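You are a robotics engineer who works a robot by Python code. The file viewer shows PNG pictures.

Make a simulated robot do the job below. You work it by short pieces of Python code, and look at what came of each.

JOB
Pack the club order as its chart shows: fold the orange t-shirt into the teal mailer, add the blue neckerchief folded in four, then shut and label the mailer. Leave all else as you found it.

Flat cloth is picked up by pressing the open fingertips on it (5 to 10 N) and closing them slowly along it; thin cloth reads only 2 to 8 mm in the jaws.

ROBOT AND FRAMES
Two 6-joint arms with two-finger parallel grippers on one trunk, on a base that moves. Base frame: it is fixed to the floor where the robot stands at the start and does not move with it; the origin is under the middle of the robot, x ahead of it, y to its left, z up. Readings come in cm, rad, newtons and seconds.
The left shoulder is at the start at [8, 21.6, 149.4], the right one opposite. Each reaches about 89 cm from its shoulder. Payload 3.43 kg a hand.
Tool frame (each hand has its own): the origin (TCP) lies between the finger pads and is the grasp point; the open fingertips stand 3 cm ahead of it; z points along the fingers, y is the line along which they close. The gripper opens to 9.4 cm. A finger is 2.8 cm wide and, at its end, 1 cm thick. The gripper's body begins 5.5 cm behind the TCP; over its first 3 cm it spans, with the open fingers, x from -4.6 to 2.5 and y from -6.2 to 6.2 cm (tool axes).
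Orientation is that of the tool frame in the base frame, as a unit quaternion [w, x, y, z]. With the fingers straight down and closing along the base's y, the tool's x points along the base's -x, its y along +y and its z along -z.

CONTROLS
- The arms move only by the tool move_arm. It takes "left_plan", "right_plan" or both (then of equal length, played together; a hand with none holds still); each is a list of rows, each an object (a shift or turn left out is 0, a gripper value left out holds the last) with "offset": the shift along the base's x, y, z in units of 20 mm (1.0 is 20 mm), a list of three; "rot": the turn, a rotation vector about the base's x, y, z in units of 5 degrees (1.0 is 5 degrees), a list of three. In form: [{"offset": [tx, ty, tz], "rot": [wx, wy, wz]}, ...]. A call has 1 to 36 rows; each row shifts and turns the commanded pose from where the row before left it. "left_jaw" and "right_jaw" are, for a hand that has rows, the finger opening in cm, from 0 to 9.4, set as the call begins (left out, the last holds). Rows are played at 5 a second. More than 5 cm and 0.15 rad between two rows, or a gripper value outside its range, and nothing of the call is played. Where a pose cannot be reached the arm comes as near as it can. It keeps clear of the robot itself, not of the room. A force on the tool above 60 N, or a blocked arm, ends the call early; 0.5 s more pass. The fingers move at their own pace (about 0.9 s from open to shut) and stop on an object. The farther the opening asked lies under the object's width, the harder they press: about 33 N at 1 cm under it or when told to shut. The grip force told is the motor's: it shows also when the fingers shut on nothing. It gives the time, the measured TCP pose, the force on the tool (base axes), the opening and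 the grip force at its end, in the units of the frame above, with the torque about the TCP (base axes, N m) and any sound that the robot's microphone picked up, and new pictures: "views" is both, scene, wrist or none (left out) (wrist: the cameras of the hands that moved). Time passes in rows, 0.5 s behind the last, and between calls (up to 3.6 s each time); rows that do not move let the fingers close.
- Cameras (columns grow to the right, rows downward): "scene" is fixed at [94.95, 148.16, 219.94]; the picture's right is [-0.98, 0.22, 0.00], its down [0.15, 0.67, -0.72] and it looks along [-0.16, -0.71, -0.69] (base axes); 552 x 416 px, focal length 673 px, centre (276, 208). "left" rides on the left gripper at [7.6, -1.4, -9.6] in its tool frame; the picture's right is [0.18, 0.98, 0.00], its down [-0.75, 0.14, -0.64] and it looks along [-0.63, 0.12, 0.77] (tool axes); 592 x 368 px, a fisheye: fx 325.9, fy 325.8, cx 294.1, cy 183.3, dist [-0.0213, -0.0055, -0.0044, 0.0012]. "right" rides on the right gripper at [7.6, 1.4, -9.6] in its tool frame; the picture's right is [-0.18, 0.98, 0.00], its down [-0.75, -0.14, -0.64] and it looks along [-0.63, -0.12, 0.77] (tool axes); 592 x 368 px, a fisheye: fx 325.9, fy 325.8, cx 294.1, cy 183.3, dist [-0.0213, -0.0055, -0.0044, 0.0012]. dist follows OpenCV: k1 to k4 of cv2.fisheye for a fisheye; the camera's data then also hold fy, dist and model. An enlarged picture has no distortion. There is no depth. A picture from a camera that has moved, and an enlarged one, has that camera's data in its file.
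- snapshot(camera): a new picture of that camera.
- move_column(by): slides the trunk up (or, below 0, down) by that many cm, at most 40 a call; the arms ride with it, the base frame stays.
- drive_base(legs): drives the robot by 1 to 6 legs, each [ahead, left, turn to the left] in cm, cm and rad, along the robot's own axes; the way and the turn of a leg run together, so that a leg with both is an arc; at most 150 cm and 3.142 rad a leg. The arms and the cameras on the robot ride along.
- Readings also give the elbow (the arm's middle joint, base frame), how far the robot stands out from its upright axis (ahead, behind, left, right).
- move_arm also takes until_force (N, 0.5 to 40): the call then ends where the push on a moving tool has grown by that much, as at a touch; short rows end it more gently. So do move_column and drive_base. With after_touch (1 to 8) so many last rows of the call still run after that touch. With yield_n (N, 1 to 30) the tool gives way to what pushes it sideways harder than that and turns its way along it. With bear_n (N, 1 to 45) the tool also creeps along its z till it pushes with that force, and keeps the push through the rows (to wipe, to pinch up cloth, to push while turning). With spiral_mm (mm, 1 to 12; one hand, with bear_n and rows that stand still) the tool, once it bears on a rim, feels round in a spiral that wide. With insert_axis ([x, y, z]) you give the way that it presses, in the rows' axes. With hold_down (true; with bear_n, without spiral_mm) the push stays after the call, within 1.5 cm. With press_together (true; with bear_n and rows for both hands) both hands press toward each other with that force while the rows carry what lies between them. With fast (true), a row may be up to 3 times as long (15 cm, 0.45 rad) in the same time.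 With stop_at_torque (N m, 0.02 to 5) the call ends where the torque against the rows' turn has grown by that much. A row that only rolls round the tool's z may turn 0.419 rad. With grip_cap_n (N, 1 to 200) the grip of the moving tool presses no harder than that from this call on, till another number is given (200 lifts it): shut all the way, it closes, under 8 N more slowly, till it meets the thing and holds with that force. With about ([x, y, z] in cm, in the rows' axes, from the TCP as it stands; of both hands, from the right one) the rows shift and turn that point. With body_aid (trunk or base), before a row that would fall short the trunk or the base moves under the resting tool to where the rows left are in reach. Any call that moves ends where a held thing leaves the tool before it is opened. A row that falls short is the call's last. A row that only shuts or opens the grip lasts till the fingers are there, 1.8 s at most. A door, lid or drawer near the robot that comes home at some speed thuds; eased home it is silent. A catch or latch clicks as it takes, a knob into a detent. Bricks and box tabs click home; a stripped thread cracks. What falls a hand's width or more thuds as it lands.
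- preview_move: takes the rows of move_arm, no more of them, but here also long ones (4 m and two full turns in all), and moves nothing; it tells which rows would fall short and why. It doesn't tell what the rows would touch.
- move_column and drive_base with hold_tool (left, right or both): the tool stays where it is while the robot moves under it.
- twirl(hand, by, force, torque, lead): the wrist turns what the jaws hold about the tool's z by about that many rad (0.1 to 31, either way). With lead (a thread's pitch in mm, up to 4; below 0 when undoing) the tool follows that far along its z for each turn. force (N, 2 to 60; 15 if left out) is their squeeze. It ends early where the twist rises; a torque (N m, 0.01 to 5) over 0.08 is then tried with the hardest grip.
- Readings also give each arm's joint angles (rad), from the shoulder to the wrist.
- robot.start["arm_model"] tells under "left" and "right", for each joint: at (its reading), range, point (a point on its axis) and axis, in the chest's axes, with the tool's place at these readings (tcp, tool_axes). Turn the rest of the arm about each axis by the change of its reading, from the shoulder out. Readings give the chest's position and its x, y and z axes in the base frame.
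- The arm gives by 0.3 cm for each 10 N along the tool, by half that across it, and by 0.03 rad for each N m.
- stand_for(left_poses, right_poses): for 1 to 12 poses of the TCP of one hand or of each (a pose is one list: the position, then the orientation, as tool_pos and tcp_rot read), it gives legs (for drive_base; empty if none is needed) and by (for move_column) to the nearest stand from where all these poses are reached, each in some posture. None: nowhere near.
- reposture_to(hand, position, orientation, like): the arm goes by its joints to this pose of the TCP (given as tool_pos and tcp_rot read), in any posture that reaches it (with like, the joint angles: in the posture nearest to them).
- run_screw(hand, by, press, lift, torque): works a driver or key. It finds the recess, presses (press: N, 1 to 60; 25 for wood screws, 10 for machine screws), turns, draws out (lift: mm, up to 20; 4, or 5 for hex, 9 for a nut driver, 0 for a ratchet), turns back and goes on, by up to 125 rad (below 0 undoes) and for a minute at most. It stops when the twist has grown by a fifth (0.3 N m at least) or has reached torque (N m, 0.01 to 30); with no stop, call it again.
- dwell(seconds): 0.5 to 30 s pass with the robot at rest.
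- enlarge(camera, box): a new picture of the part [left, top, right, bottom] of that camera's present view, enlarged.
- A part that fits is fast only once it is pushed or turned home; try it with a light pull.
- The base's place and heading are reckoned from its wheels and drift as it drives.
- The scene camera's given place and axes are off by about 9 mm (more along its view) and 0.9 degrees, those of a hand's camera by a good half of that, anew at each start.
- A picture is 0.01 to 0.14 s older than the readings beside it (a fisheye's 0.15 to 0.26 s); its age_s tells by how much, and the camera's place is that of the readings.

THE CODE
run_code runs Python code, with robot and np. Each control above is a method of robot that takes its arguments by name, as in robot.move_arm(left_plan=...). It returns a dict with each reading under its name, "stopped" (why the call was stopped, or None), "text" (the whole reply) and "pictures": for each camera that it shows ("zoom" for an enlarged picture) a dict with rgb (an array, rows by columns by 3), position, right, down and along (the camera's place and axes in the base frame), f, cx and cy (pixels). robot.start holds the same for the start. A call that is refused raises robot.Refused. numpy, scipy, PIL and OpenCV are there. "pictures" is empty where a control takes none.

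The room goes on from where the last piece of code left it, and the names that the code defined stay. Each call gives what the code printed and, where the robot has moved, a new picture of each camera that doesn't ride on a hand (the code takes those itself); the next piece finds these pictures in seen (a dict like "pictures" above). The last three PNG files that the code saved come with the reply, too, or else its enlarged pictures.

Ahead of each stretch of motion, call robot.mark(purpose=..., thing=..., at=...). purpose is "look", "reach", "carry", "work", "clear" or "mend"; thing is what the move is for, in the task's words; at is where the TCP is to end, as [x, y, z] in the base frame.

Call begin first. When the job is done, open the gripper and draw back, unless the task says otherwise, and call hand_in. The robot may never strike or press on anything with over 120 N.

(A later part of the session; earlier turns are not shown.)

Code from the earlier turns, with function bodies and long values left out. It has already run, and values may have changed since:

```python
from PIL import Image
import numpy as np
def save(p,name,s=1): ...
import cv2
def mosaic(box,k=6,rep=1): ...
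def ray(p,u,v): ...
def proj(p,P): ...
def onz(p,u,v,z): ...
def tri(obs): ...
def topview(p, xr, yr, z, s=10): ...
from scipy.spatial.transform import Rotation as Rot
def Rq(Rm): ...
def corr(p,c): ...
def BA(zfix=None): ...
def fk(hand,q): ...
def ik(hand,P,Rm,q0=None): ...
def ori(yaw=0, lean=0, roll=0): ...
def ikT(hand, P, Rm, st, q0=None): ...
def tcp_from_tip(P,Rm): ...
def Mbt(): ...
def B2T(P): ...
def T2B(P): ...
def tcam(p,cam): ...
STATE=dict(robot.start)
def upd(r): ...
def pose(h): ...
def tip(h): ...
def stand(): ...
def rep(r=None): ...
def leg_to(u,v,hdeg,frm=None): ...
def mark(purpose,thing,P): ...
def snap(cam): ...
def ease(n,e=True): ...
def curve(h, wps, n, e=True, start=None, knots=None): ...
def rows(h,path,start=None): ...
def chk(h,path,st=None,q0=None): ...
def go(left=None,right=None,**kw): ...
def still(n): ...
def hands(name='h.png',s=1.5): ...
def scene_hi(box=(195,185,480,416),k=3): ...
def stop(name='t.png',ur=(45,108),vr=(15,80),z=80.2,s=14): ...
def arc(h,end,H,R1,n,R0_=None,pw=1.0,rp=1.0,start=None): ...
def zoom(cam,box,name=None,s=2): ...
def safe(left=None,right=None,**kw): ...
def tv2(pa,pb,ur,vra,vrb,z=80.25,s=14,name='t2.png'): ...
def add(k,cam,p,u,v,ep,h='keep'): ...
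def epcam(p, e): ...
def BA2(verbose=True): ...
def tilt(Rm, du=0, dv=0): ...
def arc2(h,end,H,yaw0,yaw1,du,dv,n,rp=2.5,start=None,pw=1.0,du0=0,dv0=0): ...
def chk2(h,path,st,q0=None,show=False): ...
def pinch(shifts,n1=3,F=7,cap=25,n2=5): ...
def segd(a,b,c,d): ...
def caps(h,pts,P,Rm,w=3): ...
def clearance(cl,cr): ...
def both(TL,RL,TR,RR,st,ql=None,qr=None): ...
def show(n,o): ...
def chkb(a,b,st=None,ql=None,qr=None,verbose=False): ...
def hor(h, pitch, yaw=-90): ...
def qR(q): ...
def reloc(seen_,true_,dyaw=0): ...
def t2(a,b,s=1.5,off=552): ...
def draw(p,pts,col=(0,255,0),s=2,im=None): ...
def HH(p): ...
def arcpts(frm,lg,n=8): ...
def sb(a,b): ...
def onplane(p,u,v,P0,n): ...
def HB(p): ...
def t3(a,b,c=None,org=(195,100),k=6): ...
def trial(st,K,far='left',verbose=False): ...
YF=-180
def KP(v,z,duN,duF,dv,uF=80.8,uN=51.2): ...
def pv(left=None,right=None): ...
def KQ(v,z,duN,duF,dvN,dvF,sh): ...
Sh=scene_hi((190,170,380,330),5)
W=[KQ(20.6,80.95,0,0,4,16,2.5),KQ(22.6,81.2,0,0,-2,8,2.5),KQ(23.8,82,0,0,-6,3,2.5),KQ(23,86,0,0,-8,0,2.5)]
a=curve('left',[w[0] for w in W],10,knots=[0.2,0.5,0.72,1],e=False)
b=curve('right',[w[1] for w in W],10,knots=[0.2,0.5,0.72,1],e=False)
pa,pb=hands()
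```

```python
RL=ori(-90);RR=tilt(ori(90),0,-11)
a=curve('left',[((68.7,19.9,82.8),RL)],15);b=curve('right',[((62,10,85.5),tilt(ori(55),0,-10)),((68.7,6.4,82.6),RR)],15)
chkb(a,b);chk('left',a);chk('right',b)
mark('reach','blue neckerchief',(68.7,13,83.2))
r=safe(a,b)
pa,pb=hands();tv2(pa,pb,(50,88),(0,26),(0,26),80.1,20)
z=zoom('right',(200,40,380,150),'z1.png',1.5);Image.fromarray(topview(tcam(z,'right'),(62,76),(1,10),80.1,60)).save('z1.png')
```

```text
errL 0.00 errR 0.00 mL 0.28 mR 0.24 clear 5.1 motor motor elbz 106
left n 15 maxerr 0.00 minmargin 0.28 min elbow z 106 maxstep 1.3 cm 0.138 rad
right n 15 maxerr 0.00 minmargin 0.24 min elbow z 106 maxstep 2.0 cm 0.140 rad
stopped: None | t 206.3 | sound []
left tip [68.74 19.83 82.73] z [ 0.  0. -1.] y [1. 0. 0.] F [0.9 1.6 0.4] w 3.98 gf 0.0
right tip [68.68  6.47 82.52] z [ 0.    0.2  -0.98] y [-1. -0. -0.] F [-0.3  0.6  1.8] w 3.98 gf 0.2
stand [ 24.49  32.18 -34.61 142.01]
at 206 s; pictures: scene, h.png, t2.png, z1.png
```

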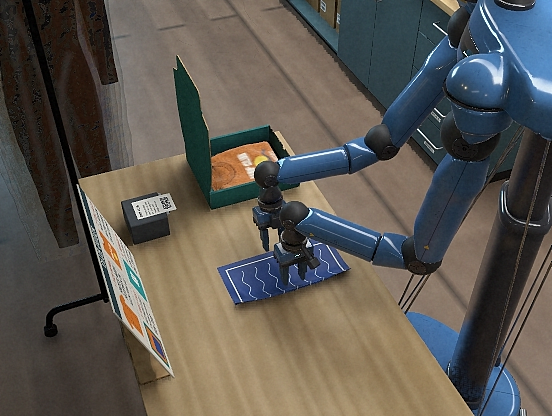

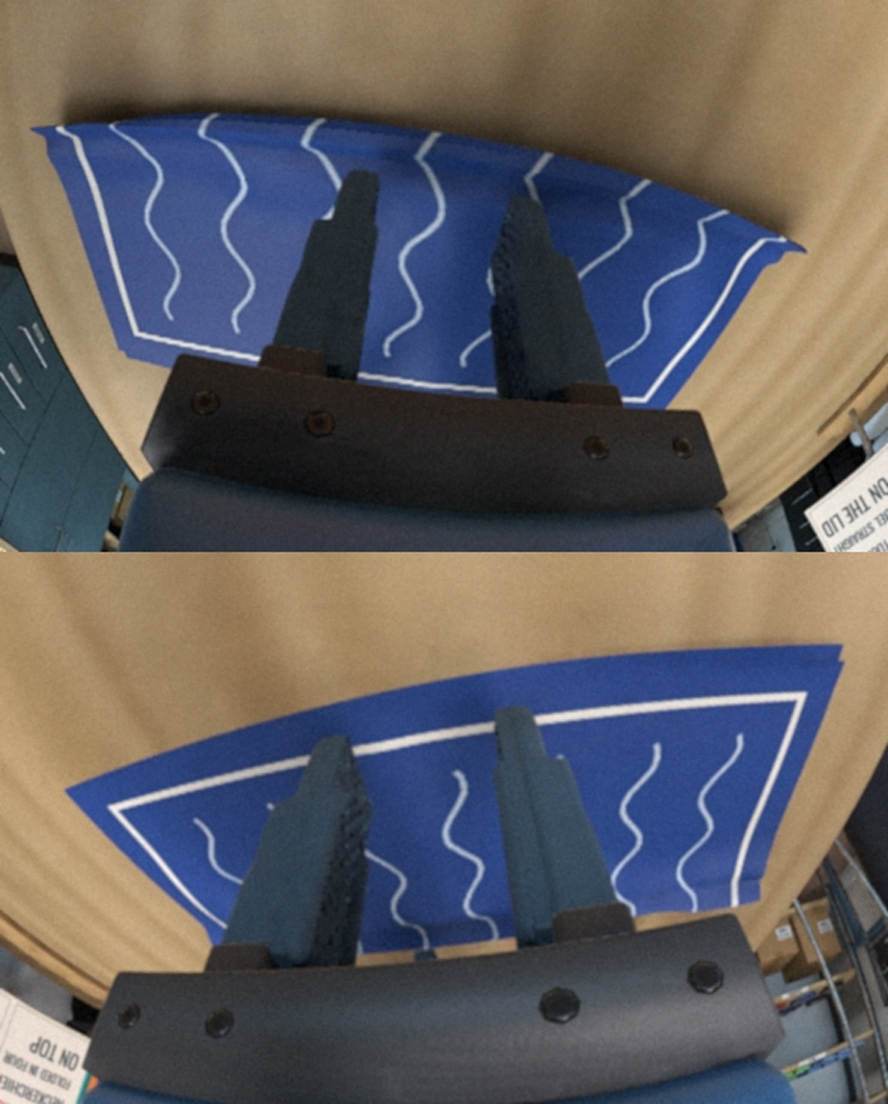

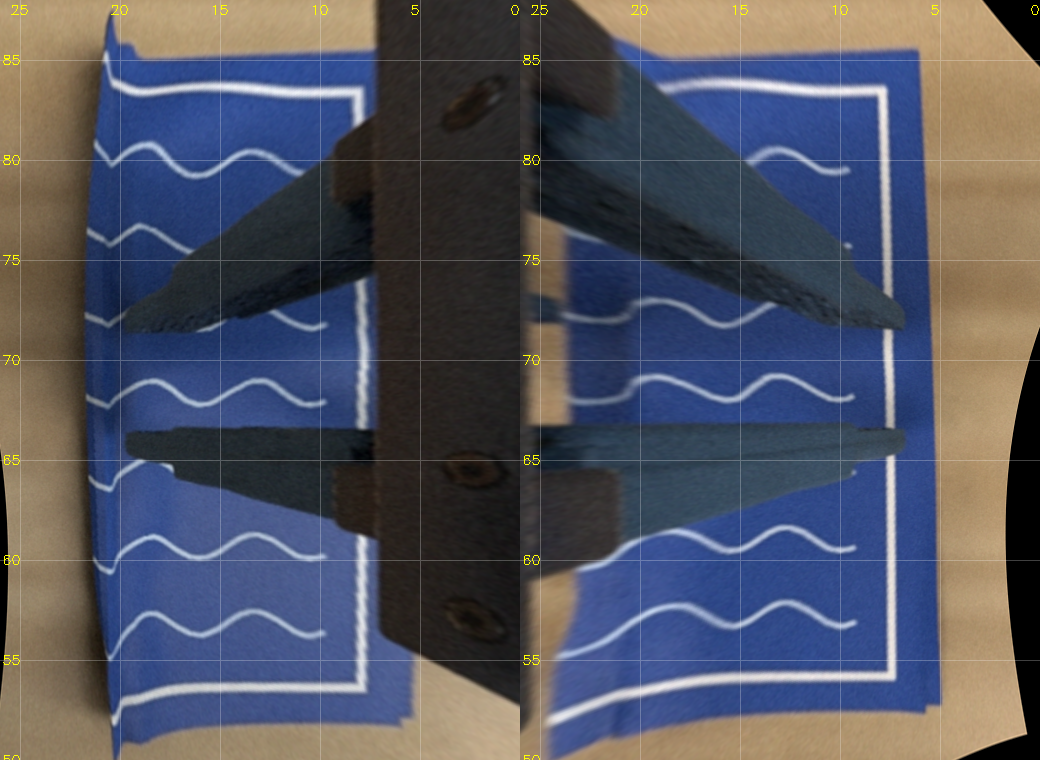

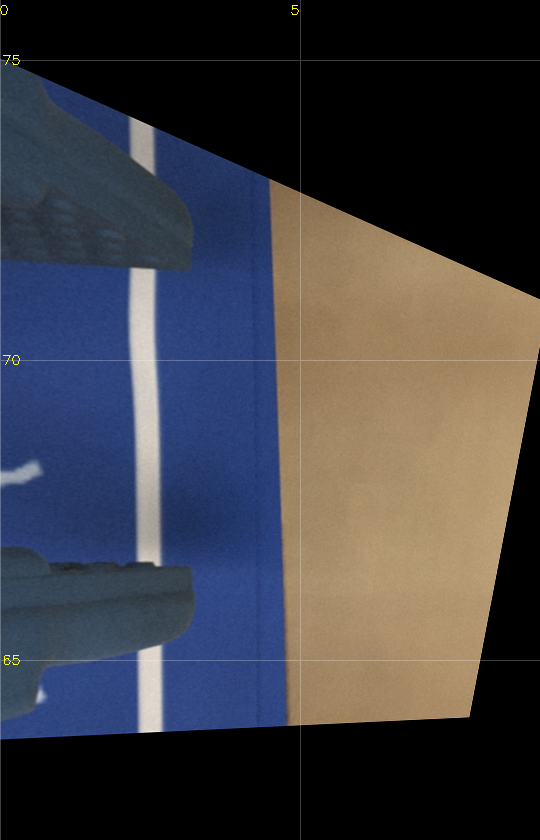

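```python
import inspect
print(tip('left'),tip('right'),stand())
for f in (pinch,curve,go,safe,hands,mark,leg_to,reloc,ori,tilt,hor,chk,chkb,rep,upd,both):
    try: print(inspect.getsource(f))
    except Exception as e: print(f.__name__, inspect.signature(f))
pa,pb=hands('h')
```

```text
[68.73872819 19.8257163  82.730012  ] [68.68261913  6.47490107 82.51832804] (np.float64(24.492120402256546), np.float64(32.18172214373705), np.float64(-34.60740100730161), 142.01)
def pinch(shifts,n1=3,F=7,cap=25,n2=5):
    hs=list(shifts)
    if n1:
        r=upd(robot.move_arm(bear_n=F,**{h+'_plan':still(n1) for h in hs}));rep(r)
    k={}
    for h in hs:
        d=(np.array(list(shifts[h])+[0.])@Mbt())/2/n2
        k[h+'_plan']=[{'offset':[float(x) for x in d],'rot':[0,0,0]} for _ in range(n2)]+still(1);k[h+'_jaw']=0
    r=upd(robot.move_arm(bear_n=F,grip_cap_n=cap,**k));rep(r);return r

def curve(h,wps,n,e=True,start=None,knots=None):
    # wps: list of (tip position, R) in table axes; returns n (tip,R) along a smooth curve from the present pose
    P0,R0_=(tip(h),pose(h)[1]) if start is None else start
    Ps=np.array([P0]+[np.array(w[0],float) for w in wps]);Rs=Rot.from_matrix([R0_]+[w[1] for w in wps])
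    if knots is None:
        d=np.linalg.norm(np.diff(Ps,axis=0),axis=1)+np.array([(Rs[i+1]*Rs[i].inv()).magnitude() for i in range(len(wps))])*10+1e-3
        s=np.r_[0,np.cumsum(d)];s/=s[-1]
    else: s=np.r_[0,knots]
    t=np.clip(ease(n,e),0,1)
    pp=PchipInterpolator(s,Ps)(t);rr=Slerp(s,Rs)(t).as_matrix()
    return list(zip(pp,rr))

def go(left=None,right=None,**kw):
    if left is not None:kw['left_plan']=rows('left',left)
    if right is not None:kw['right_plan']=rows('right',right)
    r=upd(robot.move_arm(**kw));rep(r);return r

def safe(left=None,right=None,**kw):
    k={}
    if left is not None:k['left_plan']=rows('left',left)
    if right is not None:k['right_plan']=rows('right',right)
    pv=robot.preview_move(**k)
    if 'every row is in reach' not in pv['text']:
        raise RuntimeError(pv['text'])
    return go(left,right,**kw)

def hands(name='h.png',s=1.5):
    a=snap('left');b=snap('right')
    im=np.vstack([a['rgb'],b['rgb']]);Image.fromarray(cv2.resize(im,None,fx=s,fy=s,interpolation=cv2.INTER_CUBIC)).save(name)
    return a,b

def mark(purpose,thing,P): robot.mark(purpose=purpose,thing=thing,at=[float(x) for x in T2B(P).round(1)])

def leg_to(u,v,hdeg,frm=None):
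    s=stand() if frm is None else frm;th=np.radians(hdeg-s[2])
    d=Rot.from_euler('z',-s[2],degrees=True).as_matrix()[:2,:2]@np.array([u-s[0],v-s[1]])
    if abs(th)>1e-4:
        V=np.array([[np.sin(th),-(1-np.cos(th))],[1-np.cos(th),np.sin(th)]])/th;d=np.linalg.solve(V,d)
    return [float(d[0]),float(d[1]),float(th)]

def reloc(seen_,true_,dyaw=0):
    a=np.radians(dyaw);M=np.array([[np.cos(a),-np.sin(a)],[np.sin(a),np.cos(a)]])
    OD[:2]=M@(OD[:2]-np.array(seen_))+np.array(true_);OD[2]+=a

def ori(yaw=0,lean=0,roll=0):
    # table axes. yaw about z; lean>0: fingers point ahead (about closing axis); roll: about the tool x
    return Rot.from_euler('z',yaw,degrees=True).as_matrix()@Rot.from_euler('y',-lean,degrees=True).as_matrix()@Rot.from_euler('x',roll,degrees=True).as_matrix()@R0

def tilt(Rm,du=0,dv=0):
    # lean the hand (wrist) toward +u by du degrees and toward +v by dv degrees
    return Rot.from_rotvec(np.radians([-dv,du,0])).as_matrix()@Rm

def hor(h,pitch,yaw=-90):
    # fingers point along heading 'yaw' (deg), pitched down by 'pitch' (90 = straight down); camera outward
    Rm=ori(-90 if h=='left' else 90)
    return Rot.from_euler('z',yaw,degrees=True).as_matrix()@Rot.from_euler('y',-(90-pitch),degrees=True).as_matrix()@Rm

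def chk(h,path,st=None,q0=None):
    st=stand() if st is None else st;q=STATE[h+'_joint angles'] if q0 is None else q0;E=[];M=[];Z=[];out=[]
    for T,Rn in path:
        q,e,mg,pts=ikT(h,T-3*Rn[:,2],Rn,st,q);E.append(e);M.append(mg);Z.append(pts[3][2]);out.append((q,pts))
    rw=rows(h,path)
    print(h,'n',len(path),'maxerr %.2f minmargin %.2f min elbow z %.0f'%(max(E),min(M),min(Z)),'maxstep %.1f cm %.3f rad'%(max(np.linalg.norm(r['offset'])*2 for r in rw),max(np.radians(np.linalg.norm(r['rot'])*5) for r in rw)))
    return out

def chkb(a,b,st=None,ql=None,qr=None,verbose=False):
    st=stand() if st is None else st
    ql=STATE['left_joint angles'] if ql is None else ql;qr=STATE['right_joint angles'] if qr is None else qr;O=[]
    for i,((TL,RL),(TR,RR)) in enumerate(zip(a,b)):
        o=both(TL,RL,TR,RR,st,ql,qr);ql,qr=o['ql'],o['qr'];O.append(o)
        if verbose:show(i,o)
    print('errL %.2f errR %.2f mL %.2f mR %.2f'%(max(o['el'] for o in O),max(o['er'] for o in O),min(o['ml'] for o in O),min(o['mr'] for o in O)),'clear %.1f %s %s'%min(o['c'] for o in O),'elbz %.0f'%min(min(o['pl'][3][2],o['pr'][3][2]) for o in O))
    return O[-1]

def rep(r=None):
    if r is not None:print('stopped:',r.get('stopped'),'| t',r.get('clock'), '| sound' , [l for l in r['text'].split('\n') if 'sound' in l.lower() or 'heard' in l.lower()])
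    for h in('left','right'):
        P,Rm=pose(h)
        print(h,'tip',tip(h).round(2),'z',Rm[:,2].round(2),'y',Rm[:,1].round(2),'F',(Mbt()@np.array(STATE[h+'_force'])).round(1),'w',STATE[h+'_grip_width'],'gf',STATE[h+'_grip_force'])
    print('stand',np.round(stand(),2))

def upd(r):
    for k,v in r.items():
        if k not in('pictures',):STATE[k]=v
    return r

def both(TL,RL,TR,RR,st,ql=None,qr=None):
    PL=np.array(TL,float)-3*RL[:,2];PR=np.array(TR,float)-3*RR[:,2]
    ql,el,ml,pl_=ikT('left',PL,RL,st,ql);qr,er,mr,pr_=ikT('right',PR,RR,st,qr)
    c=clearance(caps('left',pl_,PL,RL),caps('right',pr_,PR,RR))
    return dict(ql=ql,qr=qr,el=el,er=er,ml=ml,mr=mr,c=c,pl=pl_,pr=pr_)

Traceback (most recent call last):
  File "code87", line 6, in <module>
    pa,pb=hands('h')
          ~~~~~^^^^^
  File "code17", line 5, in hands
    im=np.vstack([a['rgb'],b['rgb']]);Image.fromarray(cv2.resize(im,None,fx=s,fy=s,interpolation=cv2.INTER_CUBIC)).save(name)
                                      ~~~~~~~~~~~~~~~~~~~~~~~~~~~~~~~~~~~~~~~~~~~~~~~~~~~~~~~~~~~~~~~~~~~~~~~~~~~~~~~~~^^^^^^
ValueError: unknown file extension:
at 206 s; pictures: none, as the robot has not moved
```

```python
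pa,pb=hands('h.png')
sc=snap('scene');Image.fromarray(cv2.resize(sc['rgb'],None,fx=2,fy=2,interpolation=cv2.INTER_CUBIC)).save('s.png')
```

```text
at 206 s; pictures: h.png, s.png
```

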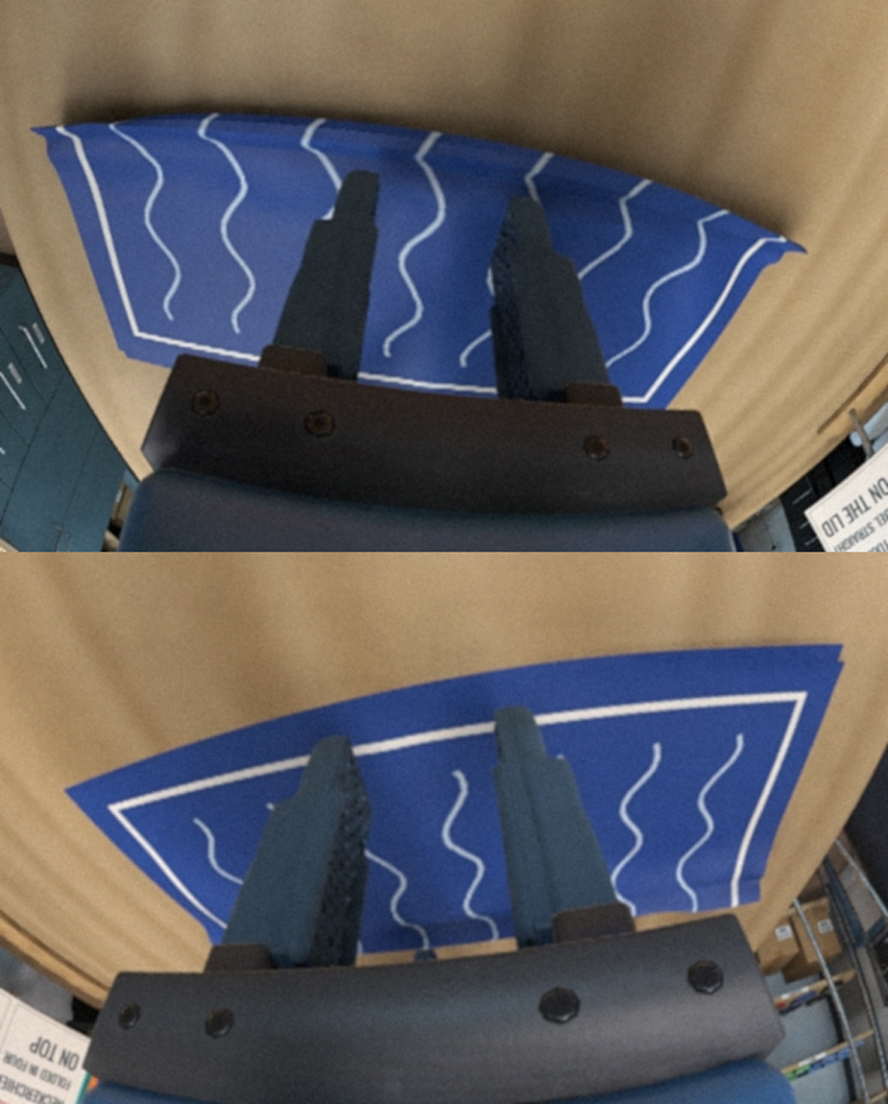

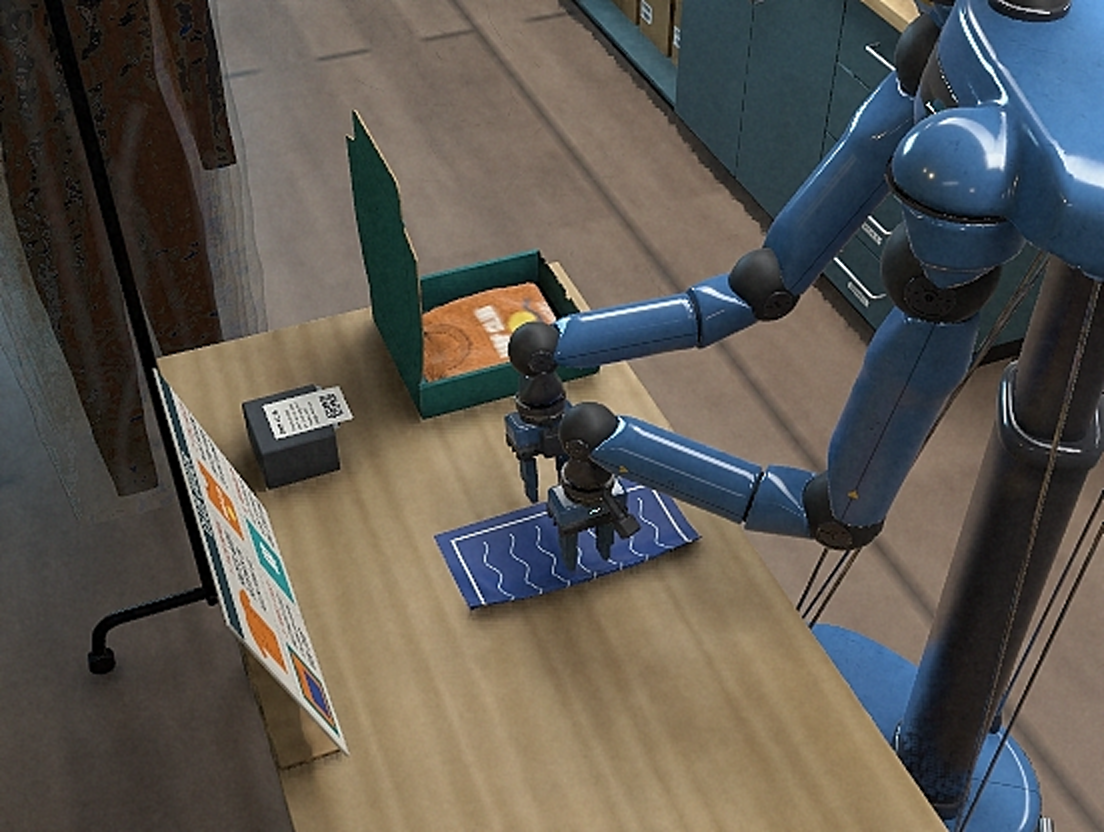

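```python
RL=ori(-90);RR=tilt(ori(90),0,-11)
PLt=[68.7,19.8,80.05];PRt=[68.7,6.55,80.23]
mark('reach','blue neckerchief',np.array(PRt)+[0,0,3])
a=curve('left',[(PLt,RL)],4);b=curve('right',[(PRt,RR)],4)
r=safe(a,b)
r=pinch({'left':(0,0),'right':(0,0)},n1=3,F=7,cap=25,n2=7)
pa,pb=hands('h.png')
```

```text
stopped: None | t 207.6 | sound []
left tip [68.67 19.83 80.15] z [-0.   -0.01 -1.  ] y [ 1.   -0.01 -0.  ] F [-0.6  0.7  2.7] w 3.98 gf 0.0
right tip [68.73  6.57 80.32] z [-0.    0.19 -0.98] y [-1. -0.  0.] F [-0.5  1.4  0.6] w 3.98 gf 0.1
stand [ 24.49  32.18 -34.61 142.01]
stopped: None | t 208.4 | sound []
left tip [68.68 19.83 80.13] z [-0.   -0.01 -1.  ] y [ 1.   -0.01 -0.  ] F [-0.6  1.1  7.3] w 3.98 gf 0.1
right tip [68.75  6.58 80.27] z [ 0.    0.19 -0.98] y [-1. -0. -0.] F [0.2 2.1 7.5] w 3.98 gf 0.1
stand [ 24.49  32.18 -34.61 142.03]
stopped: None | t 211.6 | sound []
left tip [68.65 19.81 80.13] z [-0.01 -0.   -1.  ] y [ 1.   -0.01 -0.01] F [-0.7  1.3  5.3] w 0.21 gf 23.2
right tip [68.74  6.6  80.27] z [ 0.    0.19 -0.98] y [-1.  0. -0.] F [-0.7  1.2  6.9] w 0.19 gf 32.6
stand [ 24.49  32.18 -34.61 142.01]
at 212 s; pictures: scene, h.png
```

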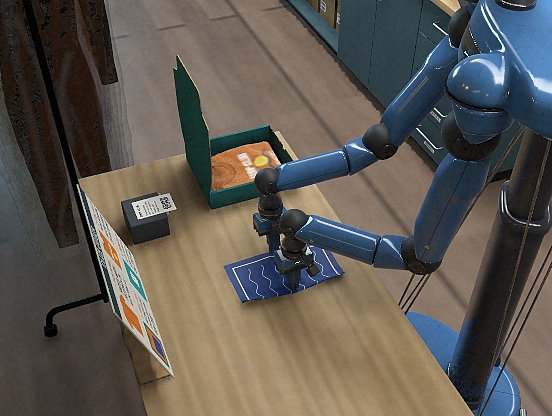

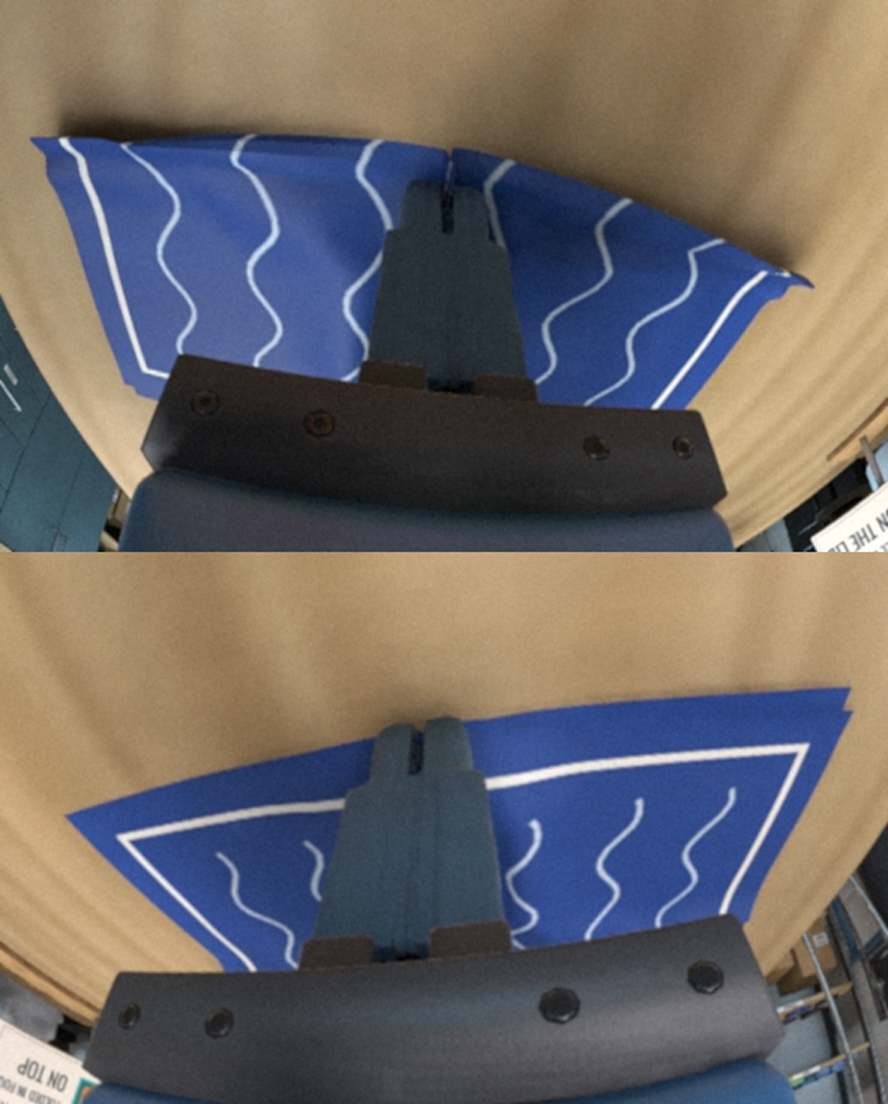

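```python
z1=robot.enlarge(camera='right',box=[220,70,340,160])['pictures']['zoom']
z2=robot.enlarge(camera='left',box=[240,70,360,160])['pictures']['zoom']
Image.fromarray(np.vstack([z1['rgb'],z2['rgb']])).save('z.png')
z3=robot.enlarge(camera='right',box=[440,60,592,170])['pictures']['zoom']
z4=robot.enlarge(camera='right',box=[20,120,172,230])['pictures']['zoom']
Image.fromarray(np.vstack([z3['rgb'],z4['rgb']])).save('z2.png')
Image.fromarray(tv2(pa,pb,(48,90),(2,26),(2,26),80.25,14,name='t2.png') if False else z1['rgb']);
tv2(pa,pb,(48,90),(2,26),(2,26))
```

```text
at 212 s; pictures: z.png, z2.png, t2.png
```

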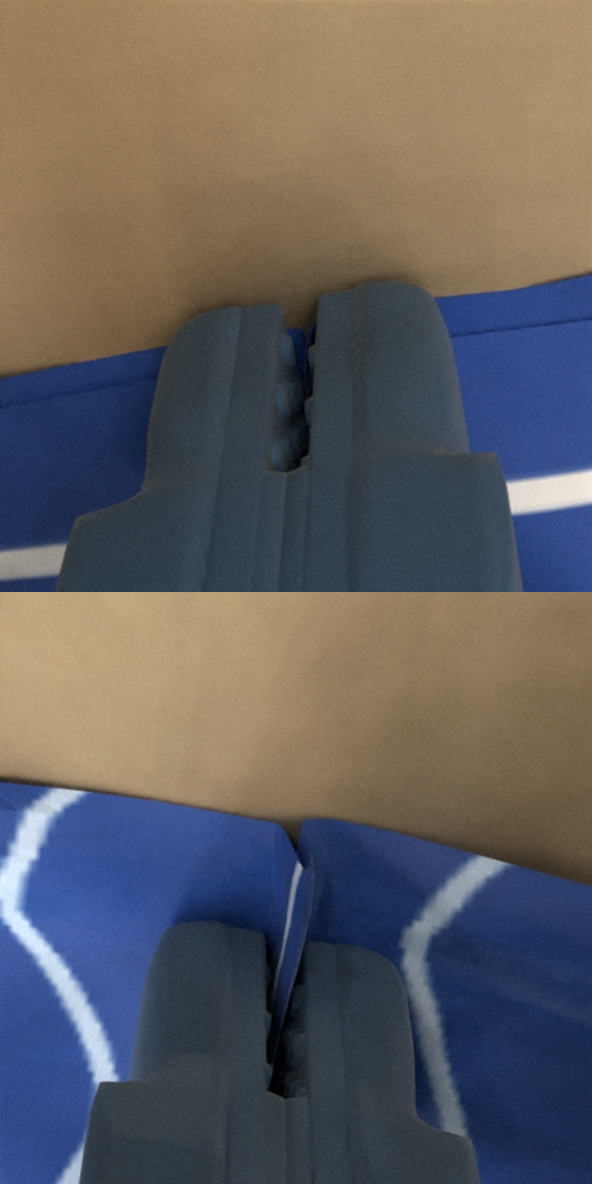

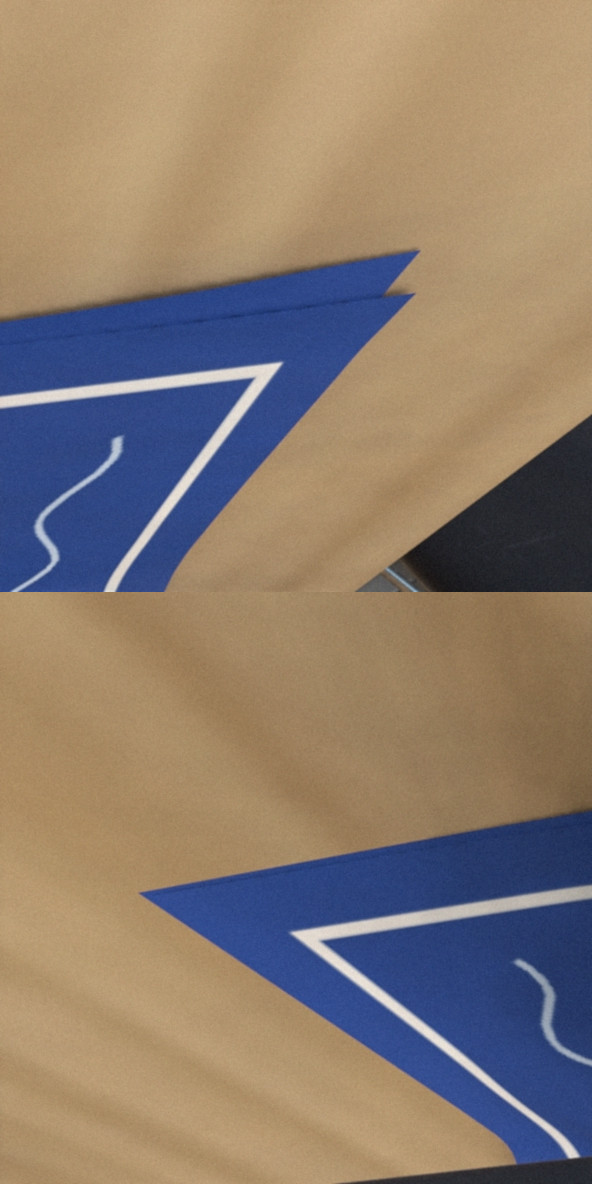

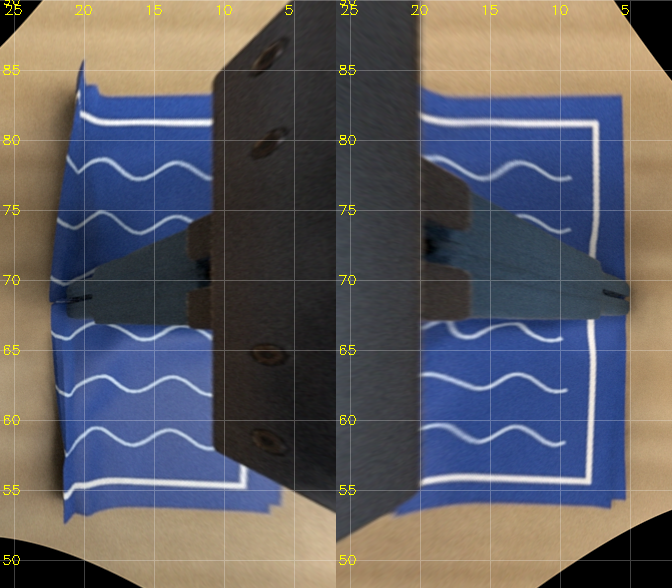

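```python
def KN(u,z,du,vc=-31.1): return ((u,vc+6.6,z),tilt(ori(-90),du,0)),((u,vc-6.6,z),tilt(tilt(ori(90),0,-11),du,0))
lay=[KN(70,103,-12),KN(72,99.8,-10),KN(68.5,96.8,-10),KN(63.2,91.3,-12),KN(58.9,86.3,-17),KN(56.6,84.4,-20)]
UH,ZH=79.5,86.6
def wingpose(h,phi,th,s=23.5,w=3.0,al=60,vc=None):
    # phi: wing fold angle, th: lid angle from upright
    sg=1 if h=='left' else -1
    vc=(-18.7 if h=='left' else -42.6) if vc is None else vc
    Rz=Rot.from_euler('z',sg*phi,degrees=True).as_matrix();Ry=Rot.from_euler('y',-th,degrees=True).as_matrix()
    P=np.array([UH,vc,ZH])+Ry@(np.array([0,0,s])+Rz@np.array([0,sg*w,0]))
    return P,Ry@Rz@ori(-90*sg,90-al)
for st in [(10,-30.6,0,150),(15,-30.6,0,150),(20,-30.6,0,150),(24,-30.6,0,150)]:
    print(st);ql=STATE['left_joint angles'];qr=STATE['right_joint angles']
    for (TL,RL_),(TR,RR_) in lay:
        o=both(TL,RL_,TR,RR_,st,ql,qr);ql,qr=o['ql'],o['qr'];show((TL[0],TL[2]),o)
    for phi,th in((0,0),(45,0),(95,0),(120,0),(95,25),(95,50)):
        (TL,RL_),(TR,RR_)=wingpose('left',phi,th,al=50),wingpose('right',phi,th,al=50)
        o=both(TL,RL_,TR,RR_,st,ql,qr);ql,qr=o['ql'],o['qr'];show((phi,th),o)
```

```text
(10, -30.6, 0, 150)
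(70, 103) L e0.0 m0.29 [-0.32  0.43  1.49 -0.07 -1.72 -1.27] R e0.0 m0.32 [-0.21  0.39  1.54  0.15 -1.68 -1.35] clear 4.9 motor motor
(72, 99.8) L e0.0 m0.39 [-0.3   0.49  1.29 -0.05 -1.62 -1.28] R e0.0 m0.42 [-0.2   0.45  1.34  0.15 -1.59 -1.37] clear 4.9 motor motor
(68.5, 96.8) L e0.0 m0.42 [-0.32  0.39  1.37 -0.05 -1.59 -1.25] R e0.0 m0.46 [-0.21  0.34  1.42  0.15 -1.55 -1.36] clear 4.9 motor motor
(63.2, 91.3) L e0.0 m0.55 [-0.37  0.21  1.44 -0.07 -1.46 -1.2 ] R e0.0 m0.60 [-0.24  0.17  1.49  0.14 -1.41 -1.35] clear 4.9 motor motor
(58.9, 86.3) L e0.0 m0.76 [-0.43  0.06  1.46 -0.13 -1.25 -1.12] R e0.0 m0.83 [-0.28  0.01  1.5   0.11 -1.18 -1.34] clear 4.9 motor motor
(56.6, 84.4) L e0.0 m0.86 [-0.47 -0.02  1.47 -0.17 -1.15 -1.06] R e0.0 m0.95 [-0.31 -0.07  1.52  0.09 -1.06 -1.32] clear 4.9 motor motor
(0, 0) L e0.0 m0.30 [ 0.14  0.87  0.77  0.7  -1.71 -1.63] R e0.0 m0.30 [ 0.14  0.87  0.76  0.7  -1.71 -1.63] clear 26.2 fing fing
(45, 0) L e0.0 m0.51 [ 0.06  0.43  1.57  0.51 -1.5  -0.76] R e0.0 m0.51 [ 0.07  0.43  1.57  0.51 -1.5  -0.76] clear 23.9 fing fing
(95, 0) L e0.0 m0.62 [-0.25  0.32  1.72 -0.22 -1.38  0.31] R e0.0 m0.62 [-0.25  0.32  1.73 -0.22 -1.38  0.3 ] clear 8.5 body body
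(120, 0) L e0.0 m0.49 [-0.39  0.44  1.53 -0.53 -1.51  0.81] R e0.0 m0.49 [-0.39  0.44  1.54 -0.53 -1.51  0.81] clear -4.0 fore fore
(95, 25) L e0.0 m0.63 [-0.39 -0.16  1.94 -0.59 -0.78  0.69] R e0.0 m0.63 [-0.38 -0.16  1.94 -0.59 -0.78  0.68] clear 8.5 body body
(95, 50) L e0.0 m0.78 [-0.55 -0.29  1.5  -2.04 -0.7   2.22] R e0.0 m0.77 [-0.55 -0.3   1.5  -2.04 -0.69  2.23] clear 8.5 body body
(15, -30.6, 0, 150)
(70, 103) L e0.0 m0.22 [-0.35  0.3   1.68 -0.07 -1.79 -1.24] R e0.0 m0.26 [-0.23  0.26  1.73  0.14 -1.74 -1.32] clear 4.9 motor motor
(72, 99.8) L e0.0 m0.31 [-0.33  0.35  1.51 -0.06 -1.7  -1.25] R e0.0 m0.35 [-0.22  0.31  1.56  0.15 -1.66 -1.34] clear 4.9 motor motor
(68.5, 96.8) L e0.0 m0.35 [-0.36  0.25  1.57 -0.06 -1.65 -1.22] R e0.0 m0.40 [-0.24  0.21  1.61  0.15 -1.6  -1.33] clear 4.9 motor motor
(63.2, 91.3) L e0.0 m0.51 [-0.41  0.08  1.61 -0.08 -1.5  -1.16] R e0.0 m0.57 [-0.27  0.03  1.65  0.13 -1.43 -1.32] clear 4.9 motor motor
(58.9, 86.3) L e0.0 m0.73 [-0.49 -0.07  1.6  -0.14 -1.27 -1.06] R e0.0 m0.82 [-0.33 -0.12  1.64  0.1  -1.18 -1.29] clear 4.9 motor motor
(56.6, 84.4) L e0.0 m0.84 [-0.54 -0.14  1.6  -0.19 -1.17 -0.98] R e0.0 m0.93 [-0.37 -0.2   1.64  0.07 -1.05 -1.26] clear 4.9 motor motor
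(0, 0) L e0.0 m0.15 [ 0.15  0.67  1.14  0.72 -1.85 -1.52] R e0.0 m0.15 [ 0.15  0.67  1.14  0.72 -1.85 -1.52] clear 26.2 fing fing
(45, 0) L e0.0 m0.45 [ 0.07  0.29  1.77  0.51 -1.56 -0.73] R e0.0 m0.45 [ 0.07  0.29  1.77  0.51 -1.56 -0.73] clear 23.9 fing fing
(95, 0) L e0.0 m0.57 [-0.28  0.2   1.9  -0.24 -1.44  0.32] R e0.0 m0.57 [-0.28  0.2   1.9  -0.24 -1.44  0.32] clear 8.5 body body
(120, 0) L e0.0 m0.42 [-0.43  0.32  1.72 -0.55 -1.59  0.81] R e0.0 m0.42 [-0.43  0.32  1.73 -0.55 -1.59  0.81] clear -4.0 fore fore
(95, 25) L e0.0 m0.52 [-0.46 -0.28  2.05 -0.67 -0.81  0.78] R e0.0 m0.52 [-0.46 -0.29  2.05 -0.67 -0.81  0.78] clear 8.5 body body
(95, 50) L e0.0 m0.76 [-0.71 -0.4   1.57 -1.95 -0.84  2.18] R e0.0 m0.75 [-0.7  -0.4   1.57 -1.96 -0.84  2.18] clear 8.5 body body
(20, -30.6, 0, 150)
(70, 103) L e0.0 m0.17 [-0.39  0.18  1.85 -0.08 -1.84 -1.21] R e0.0 m0.22 [-0.26  0.13  1.9   0.14 -1.78 -1.28] clear 4.9 motor motor
(72, 99.8) L e0.0 m0.25 [-0.37  0.23  1.69 -0.06 -1.76 -1.22] R e0.0 m0.30 [-0.24  0.18  1.74  0.15 -1.71 -1.31] clear 4.9 motor motor
(68.5, 96.8) L e0.0 m0.31 [-0.4   0.12  1.74 -0.07 -1.7  -1.18] R e0.0 m0.37 [-0.27  0.07  1.78  0.14 -1.64 -1.3 ] clear 4.9 motor motor
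(63.2, 91.3) L e0.0 m0.49 [-0.47 -0.04  1.75 -0.09 -1.52 -1.1 ] R e0.0 m0.57 [-0.32 -0.1   1.8   0.12 -1.44 -1.27] clear 4.9 motor motor
(58.9, 86.3) L e0.0 m0.72 [-0.57 -0.18  1.72 -0.17 -1.28 -0.97] R e0.0 m0.81 [-0.39 -0.25  1.76  0.07 -1.17 -1.23] clear 4.9 motor motor
(56.6, 84.4) L e0.0 m0.83 [-0.64 -0.25  1.7  -0.22 -1.18 -0.87] R e0.0 m0.82 [-0.45 -0.32  1.74  0.03 -1.03 -1.17] clear 4.9 motor motor
(0, 0) L e0.0 m0.06 [ 0.16  0.52  1.41  0.75 -1.95 -1.45] R e0.0 m0.06 [ 0.16  0.52  1.41  0.75 -1.95 -1.45] clear 26.2 fing fing
(45, 0) L e0.0 m0.40 [ 0.08  0.17  1.94  0.51 -1.61 -0.71] R e0.0 m0.40 [ 0.08  0.17  1.94  0.51 -1.61 -0.71] clear 23.9 fing fing
(95, 0) L e0.0 m0.51 [-0.32  0.08  2.06 -0.26 -1.48  0.35] R e0.0 m0.51 [-0.32  0.08  2.06 -0.26 -1.48  0.34] clear 8.5 body body
(120, 0) L e0.0 m0.35 [-0.48  0.21  1.89 -0.58 -1.66  0.82] R e0.0 m0.35 [-0.48  0.21  1.89 -0.57 -1.66  0.82] clear -4.0 fore fore
(95, 25) L e0.0 m0.43 [-0.57 -0.41  2.14 -0.79 -0.85  0.92] R e0.0 m0.43 [-0.56 -0.41  2.14 -0.78 -0.85  0.92] clear 8.5 body body
(95, 50) L e0.0 m0.67 [-0.94 -0.48  1.62 -1.83 -1.06  2.14] R e0.0 m0.67 [-0.94 -0.48  1.62 -1.84 -1.05  2.14] clear 8.5 body body
(24, -30.6, 0, 150)
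(70, 103) L e0.0 m0.14 [-0.44  0.09  1.98 -0.09 -1.87 -1.17] R e0.0 m0.20 [-0.29  0.03  2.03  0.13 -1.8  -1.25] clear 4.9 motor motor
(72, 99.8) L e0.0 m0.22 [-0.41  0.13  1.82 -0.07 -1.79 -1.19] R e0.0 m0.28 [-0.27  0.08  1.87  0.14 -1.73 -1.28] clear 4.9 motor motor
(68.5, 96.8) L e0.0 m0.29 [-0.44  0.02  1.85 -0.08 -1.72 -1.14] R e0.0 m0.36 [-0.3  -0.03  1.9   0.13 -1.65 -1.27] clear 4.9 motor motor
(63.2, 91.3) L e0.0 m0.48 [-0.53 -0.14  1.85 -0.11 -1.53 -1.04] R e0.0 m0.58 [-0.36 -0.2   1.89  0.11 -1.43 -1.23] clear 4.9 motor motor
(58.9, 86.3) L e0.0 m0.72 [-0.66 -0.27  1.79 -0.19 -1.29 -0.88] R e0.0 m0.73 [-0.46 -0.35  1.83  0.05 -1.14 -1.15] clear 4.9 motor motor
(56.6, 84.4) L e0.0 m0.80 [-0.75 -0.33  1.76 -0.25 -1.18 -0.75] R e0.0 m0.74 [-0.54 -0.41  1.81 -0.01 -1.   -1.06] clear 4.9 motor motor
(0, 0) L e0.0 m0.00 [ 0.18  0.41  1.59  0.77 -2.01 -1.41] R e0.0 m0.00 [ 0.18  0.41  1.59  0.77 -2.01 -1.41] clear 26.2 fing fing
(45, 0) L e0.0 m0.37 [ 0.09  0.07  2.07  0.52 -1.64 -0.71] R e0.0 m0.37 [ 0.09  0.07  2.07  0.52 -1.64 -0.71] clear 23.9 fing fing
(95, 0) L e0.0 m0.39 [-0.36 -0.02  2.17 -0.28 -1.51  0.37] R e0.0 m0.39 [-0.36 -0.02  2.17 -0.28 -1.51  0.37] clear 8.5 body body
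(120, 0) L e0.0 m0.30 [-0.53  0.12  2.01 -0.6  -1.71  0.84] R e0.0 m0.30 [-0.53  0.12  2.01 -0.6  -1.71  0.84] clear -4.0 fore fore
(95, 25) L e0.0 m0.37 [-0.69 -0.5   2.19 -0.89 -0.92  1.06] R e0.0 m0.37 [-0.68 -0.51  2.2  -0.89 -0.91  1.06] clear 8.5 body body
(95, 50) L e0.0 m0.63 [-1.22 -0.52  1.64 -1.7  -1.3   2.11] R e0.0 m0.63 [-1.21 -0.53  1.64 -1.71 -1.3   2.11] clear 8.5 body body
at 212 s; pictures: none, as the robot has not moved
```

```python
mark('work','blue neckerchief',(66,13.2,107.5))
r=upd(robot.move_column(by=8));rep(r)
pa,pb=hands();Image.fromarray(mosaic([190,170,380,330],5,1)).save('bx.png')
```

```text
stopped: None | t 213.2 | sound []
left tip [68.65 19.83 87.87] z [-0.01 -0.   -1.  ] y [ 1.   -0.01 -0.01] F [-0.6  0.1 -1.4] w 0.21 gf 23.4
right tip [68.7   6.62 87.92] z [-0.    0.19 -0.98] y [-1.  0.  0.] F [0.4 1.1 1.3] w 0.19 gf 33.5
stand [ 24.49  32.18 -34.61 149.92]
at 213 s; pictures: scene, h.png, bx.png
```

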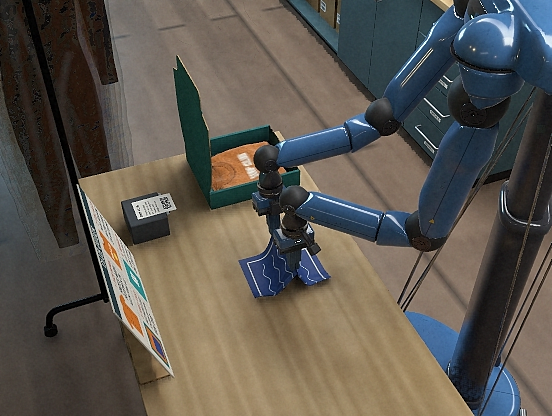

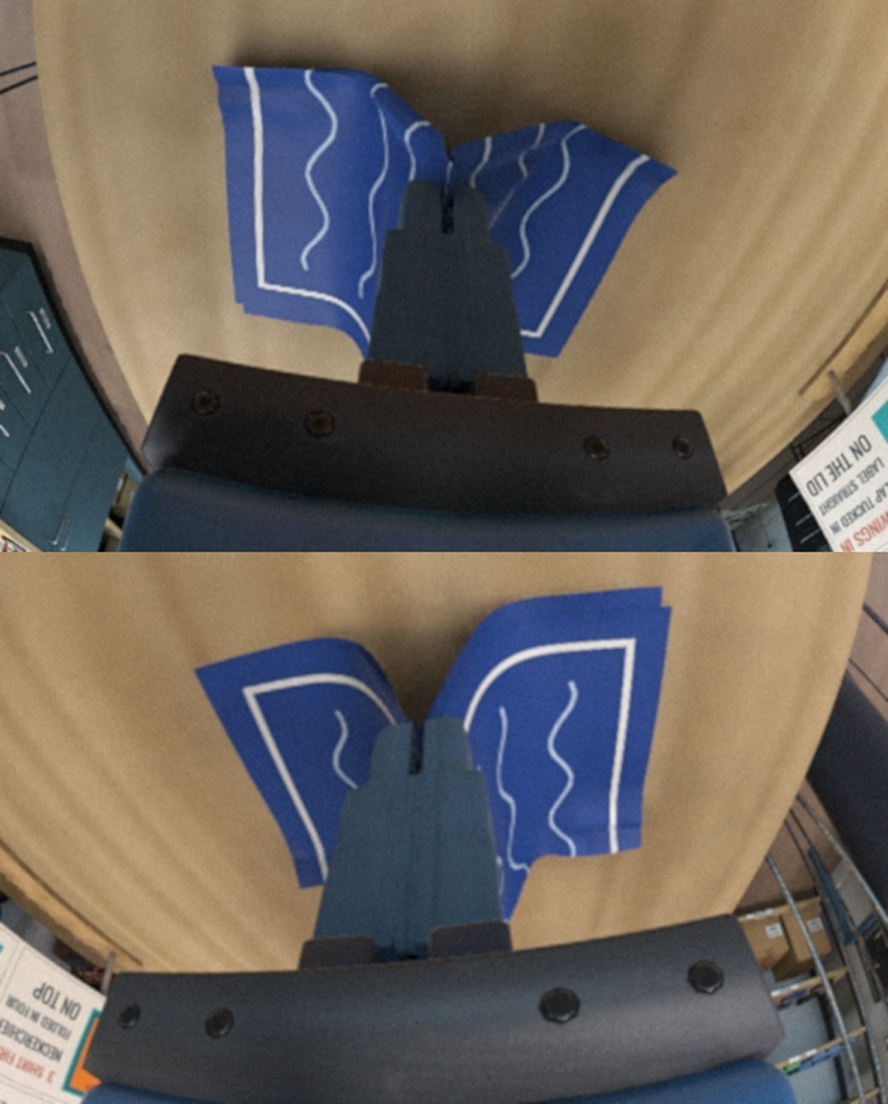

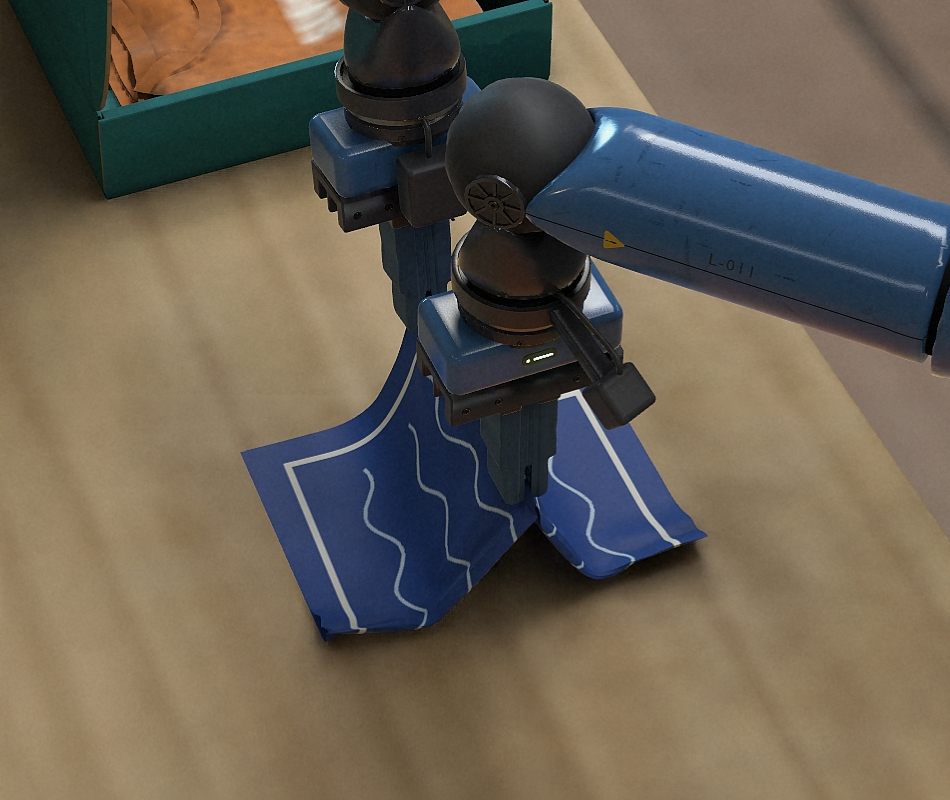

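```python
def about_stand(P,Rm,stf,st):
    # pose given for stand stf -> same robot-frame pose at stand st
    Rz=Rot.from_euler('z',st[2]-stf[2],degrees=True).as_matrix()
    return np.array([st[0],st[1],0])+Rz@(np.array(P,float)-[stf[0],stf[1],0]),Rz@Rm
SF=(12,-30.6,0);st=stand()
kl,kr=KN(63,104.5,-10)
el,er=about_stand(*kl,SF,st),about_stand(*kr,SF,st);print(el[0],er[0])
a=curve('left',[((68.7,19.8,96.5),tilt(ori(-90),-5,0)),el],16);b=curve('right',[((68.7,6.6,96.5),tilt(tilt(ori(90),0,-11),-5,0)),er],16)
print([round(float(np.linalg.norm(x[0]-y[0])),2) for x,y in zip(a,b)])
# keep the spacing constant
a2=[];b2=[]
for x,y in zip(a,b):
    m=(x[0]+y[0])/2;d=(x[0]-y[0]);d*=13.2/np.linalg.norm(d)/2;a2.append((m+d,x[1]));b2.append((m-d,y[1]))
chkb(a2,b2);print(pv(a2,b2)[:200])
lg=leg_to(*SF);print(lg)
# path of the base and hands
for f in np.linspace(0,1,7):
    th=lg[2]*f+1e-9;V=np.array([[np.sin(th),-(1-np.cos(th))],[1-np.cos(th),np.sin(th)]])/th
    d=Rot.from_euler('z',st[2],degrees=True).as_matrix()[:2,:2]@V@np.array(lg[:2])*f
    s=(st[0]+d[0],st[1]+d[1],st[2]+np.degrees(th));print(np.round(s,1),about_stand(*kl,SF,s)[0].round(1),about_stand(*kr,SF,s)[0].round(1))
```

```text
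[ 69.93282943   8.23695313 104.5       ] [ 62.43588855  -2.62747863 104.5       ]
[13.2, 13.2, 13.2, 13.2, 13.2, 13.2, 13.13, 13.01, 12.85, 12.7, 12.61, 12.61, 12.7, 12.86, 13.04, 13.2]
errL 0.00 errR 0.00 mL 0.07 mR 0.15 clear 4.9 motor motor elbz 114
every row is in reach
[6.850493862767881, -64.6339856341467, 0.6040130931354153]
[ 24.5  32.2 -34.6] [ 69.9   8.2 104.5] [ 62.4  -2.6 104.5]
[ 19.8  22.4 -28.8] [ 67.4   3.2 104.5] [ 61.1  -8.4 104.5]
[ 16.1  12.2 -23.1] [ 65.4  -2.1 104.5] [ 60.3 -14.3 104.5]
[ 13.5   1.7 -17.3] [ 64.   -7.6 104.5] [ 60.  -20.2 104.5]
[ 11.9  -9.  -11.5] [ 63.1 -13.2 104.5] [ 60.4 -26.1 104.5]
[ 11.4 -19.8  -5.8] [ 62.8 -18.8 104.5] [ 61.4 -32.  104.5]
[ 12.  -30.6   0. ] [ 63.  -24.5 104.5] [ 63.  -37.7 104.5]
at 213 s; pictures: scene
```

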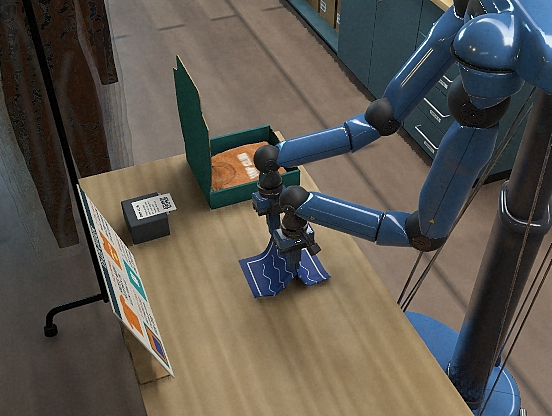

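```python
mark('carry','blue neckerchief',(63,-31,107.5))
r=safe(a2,b2)
pa,pb=hands();Image.fromarray(mosaic([200,130,370,290],5,1)).save('bx.png')
```

```text
stopped: None | t 217.2 | sound []
left tip [ 69.98   8.24 104.45] z [ 0.14 -0.1  -0.99] y [ 0.81 -0.56  0.17] F [ 0.   0.  -0.3] w 0.21 gf 23.6
right tip [ 62.45  -2.63 104.46] z [ 0.25  0.06 -0.97] y [-0.81  0.56 -0.17] F [-0.6  1.2  0.2] w 0.19 gf 33.4
stand [ 24.49  32.18 -34.61 149.92]
at 218 s; pictures: scene, h.png, bx.png
```

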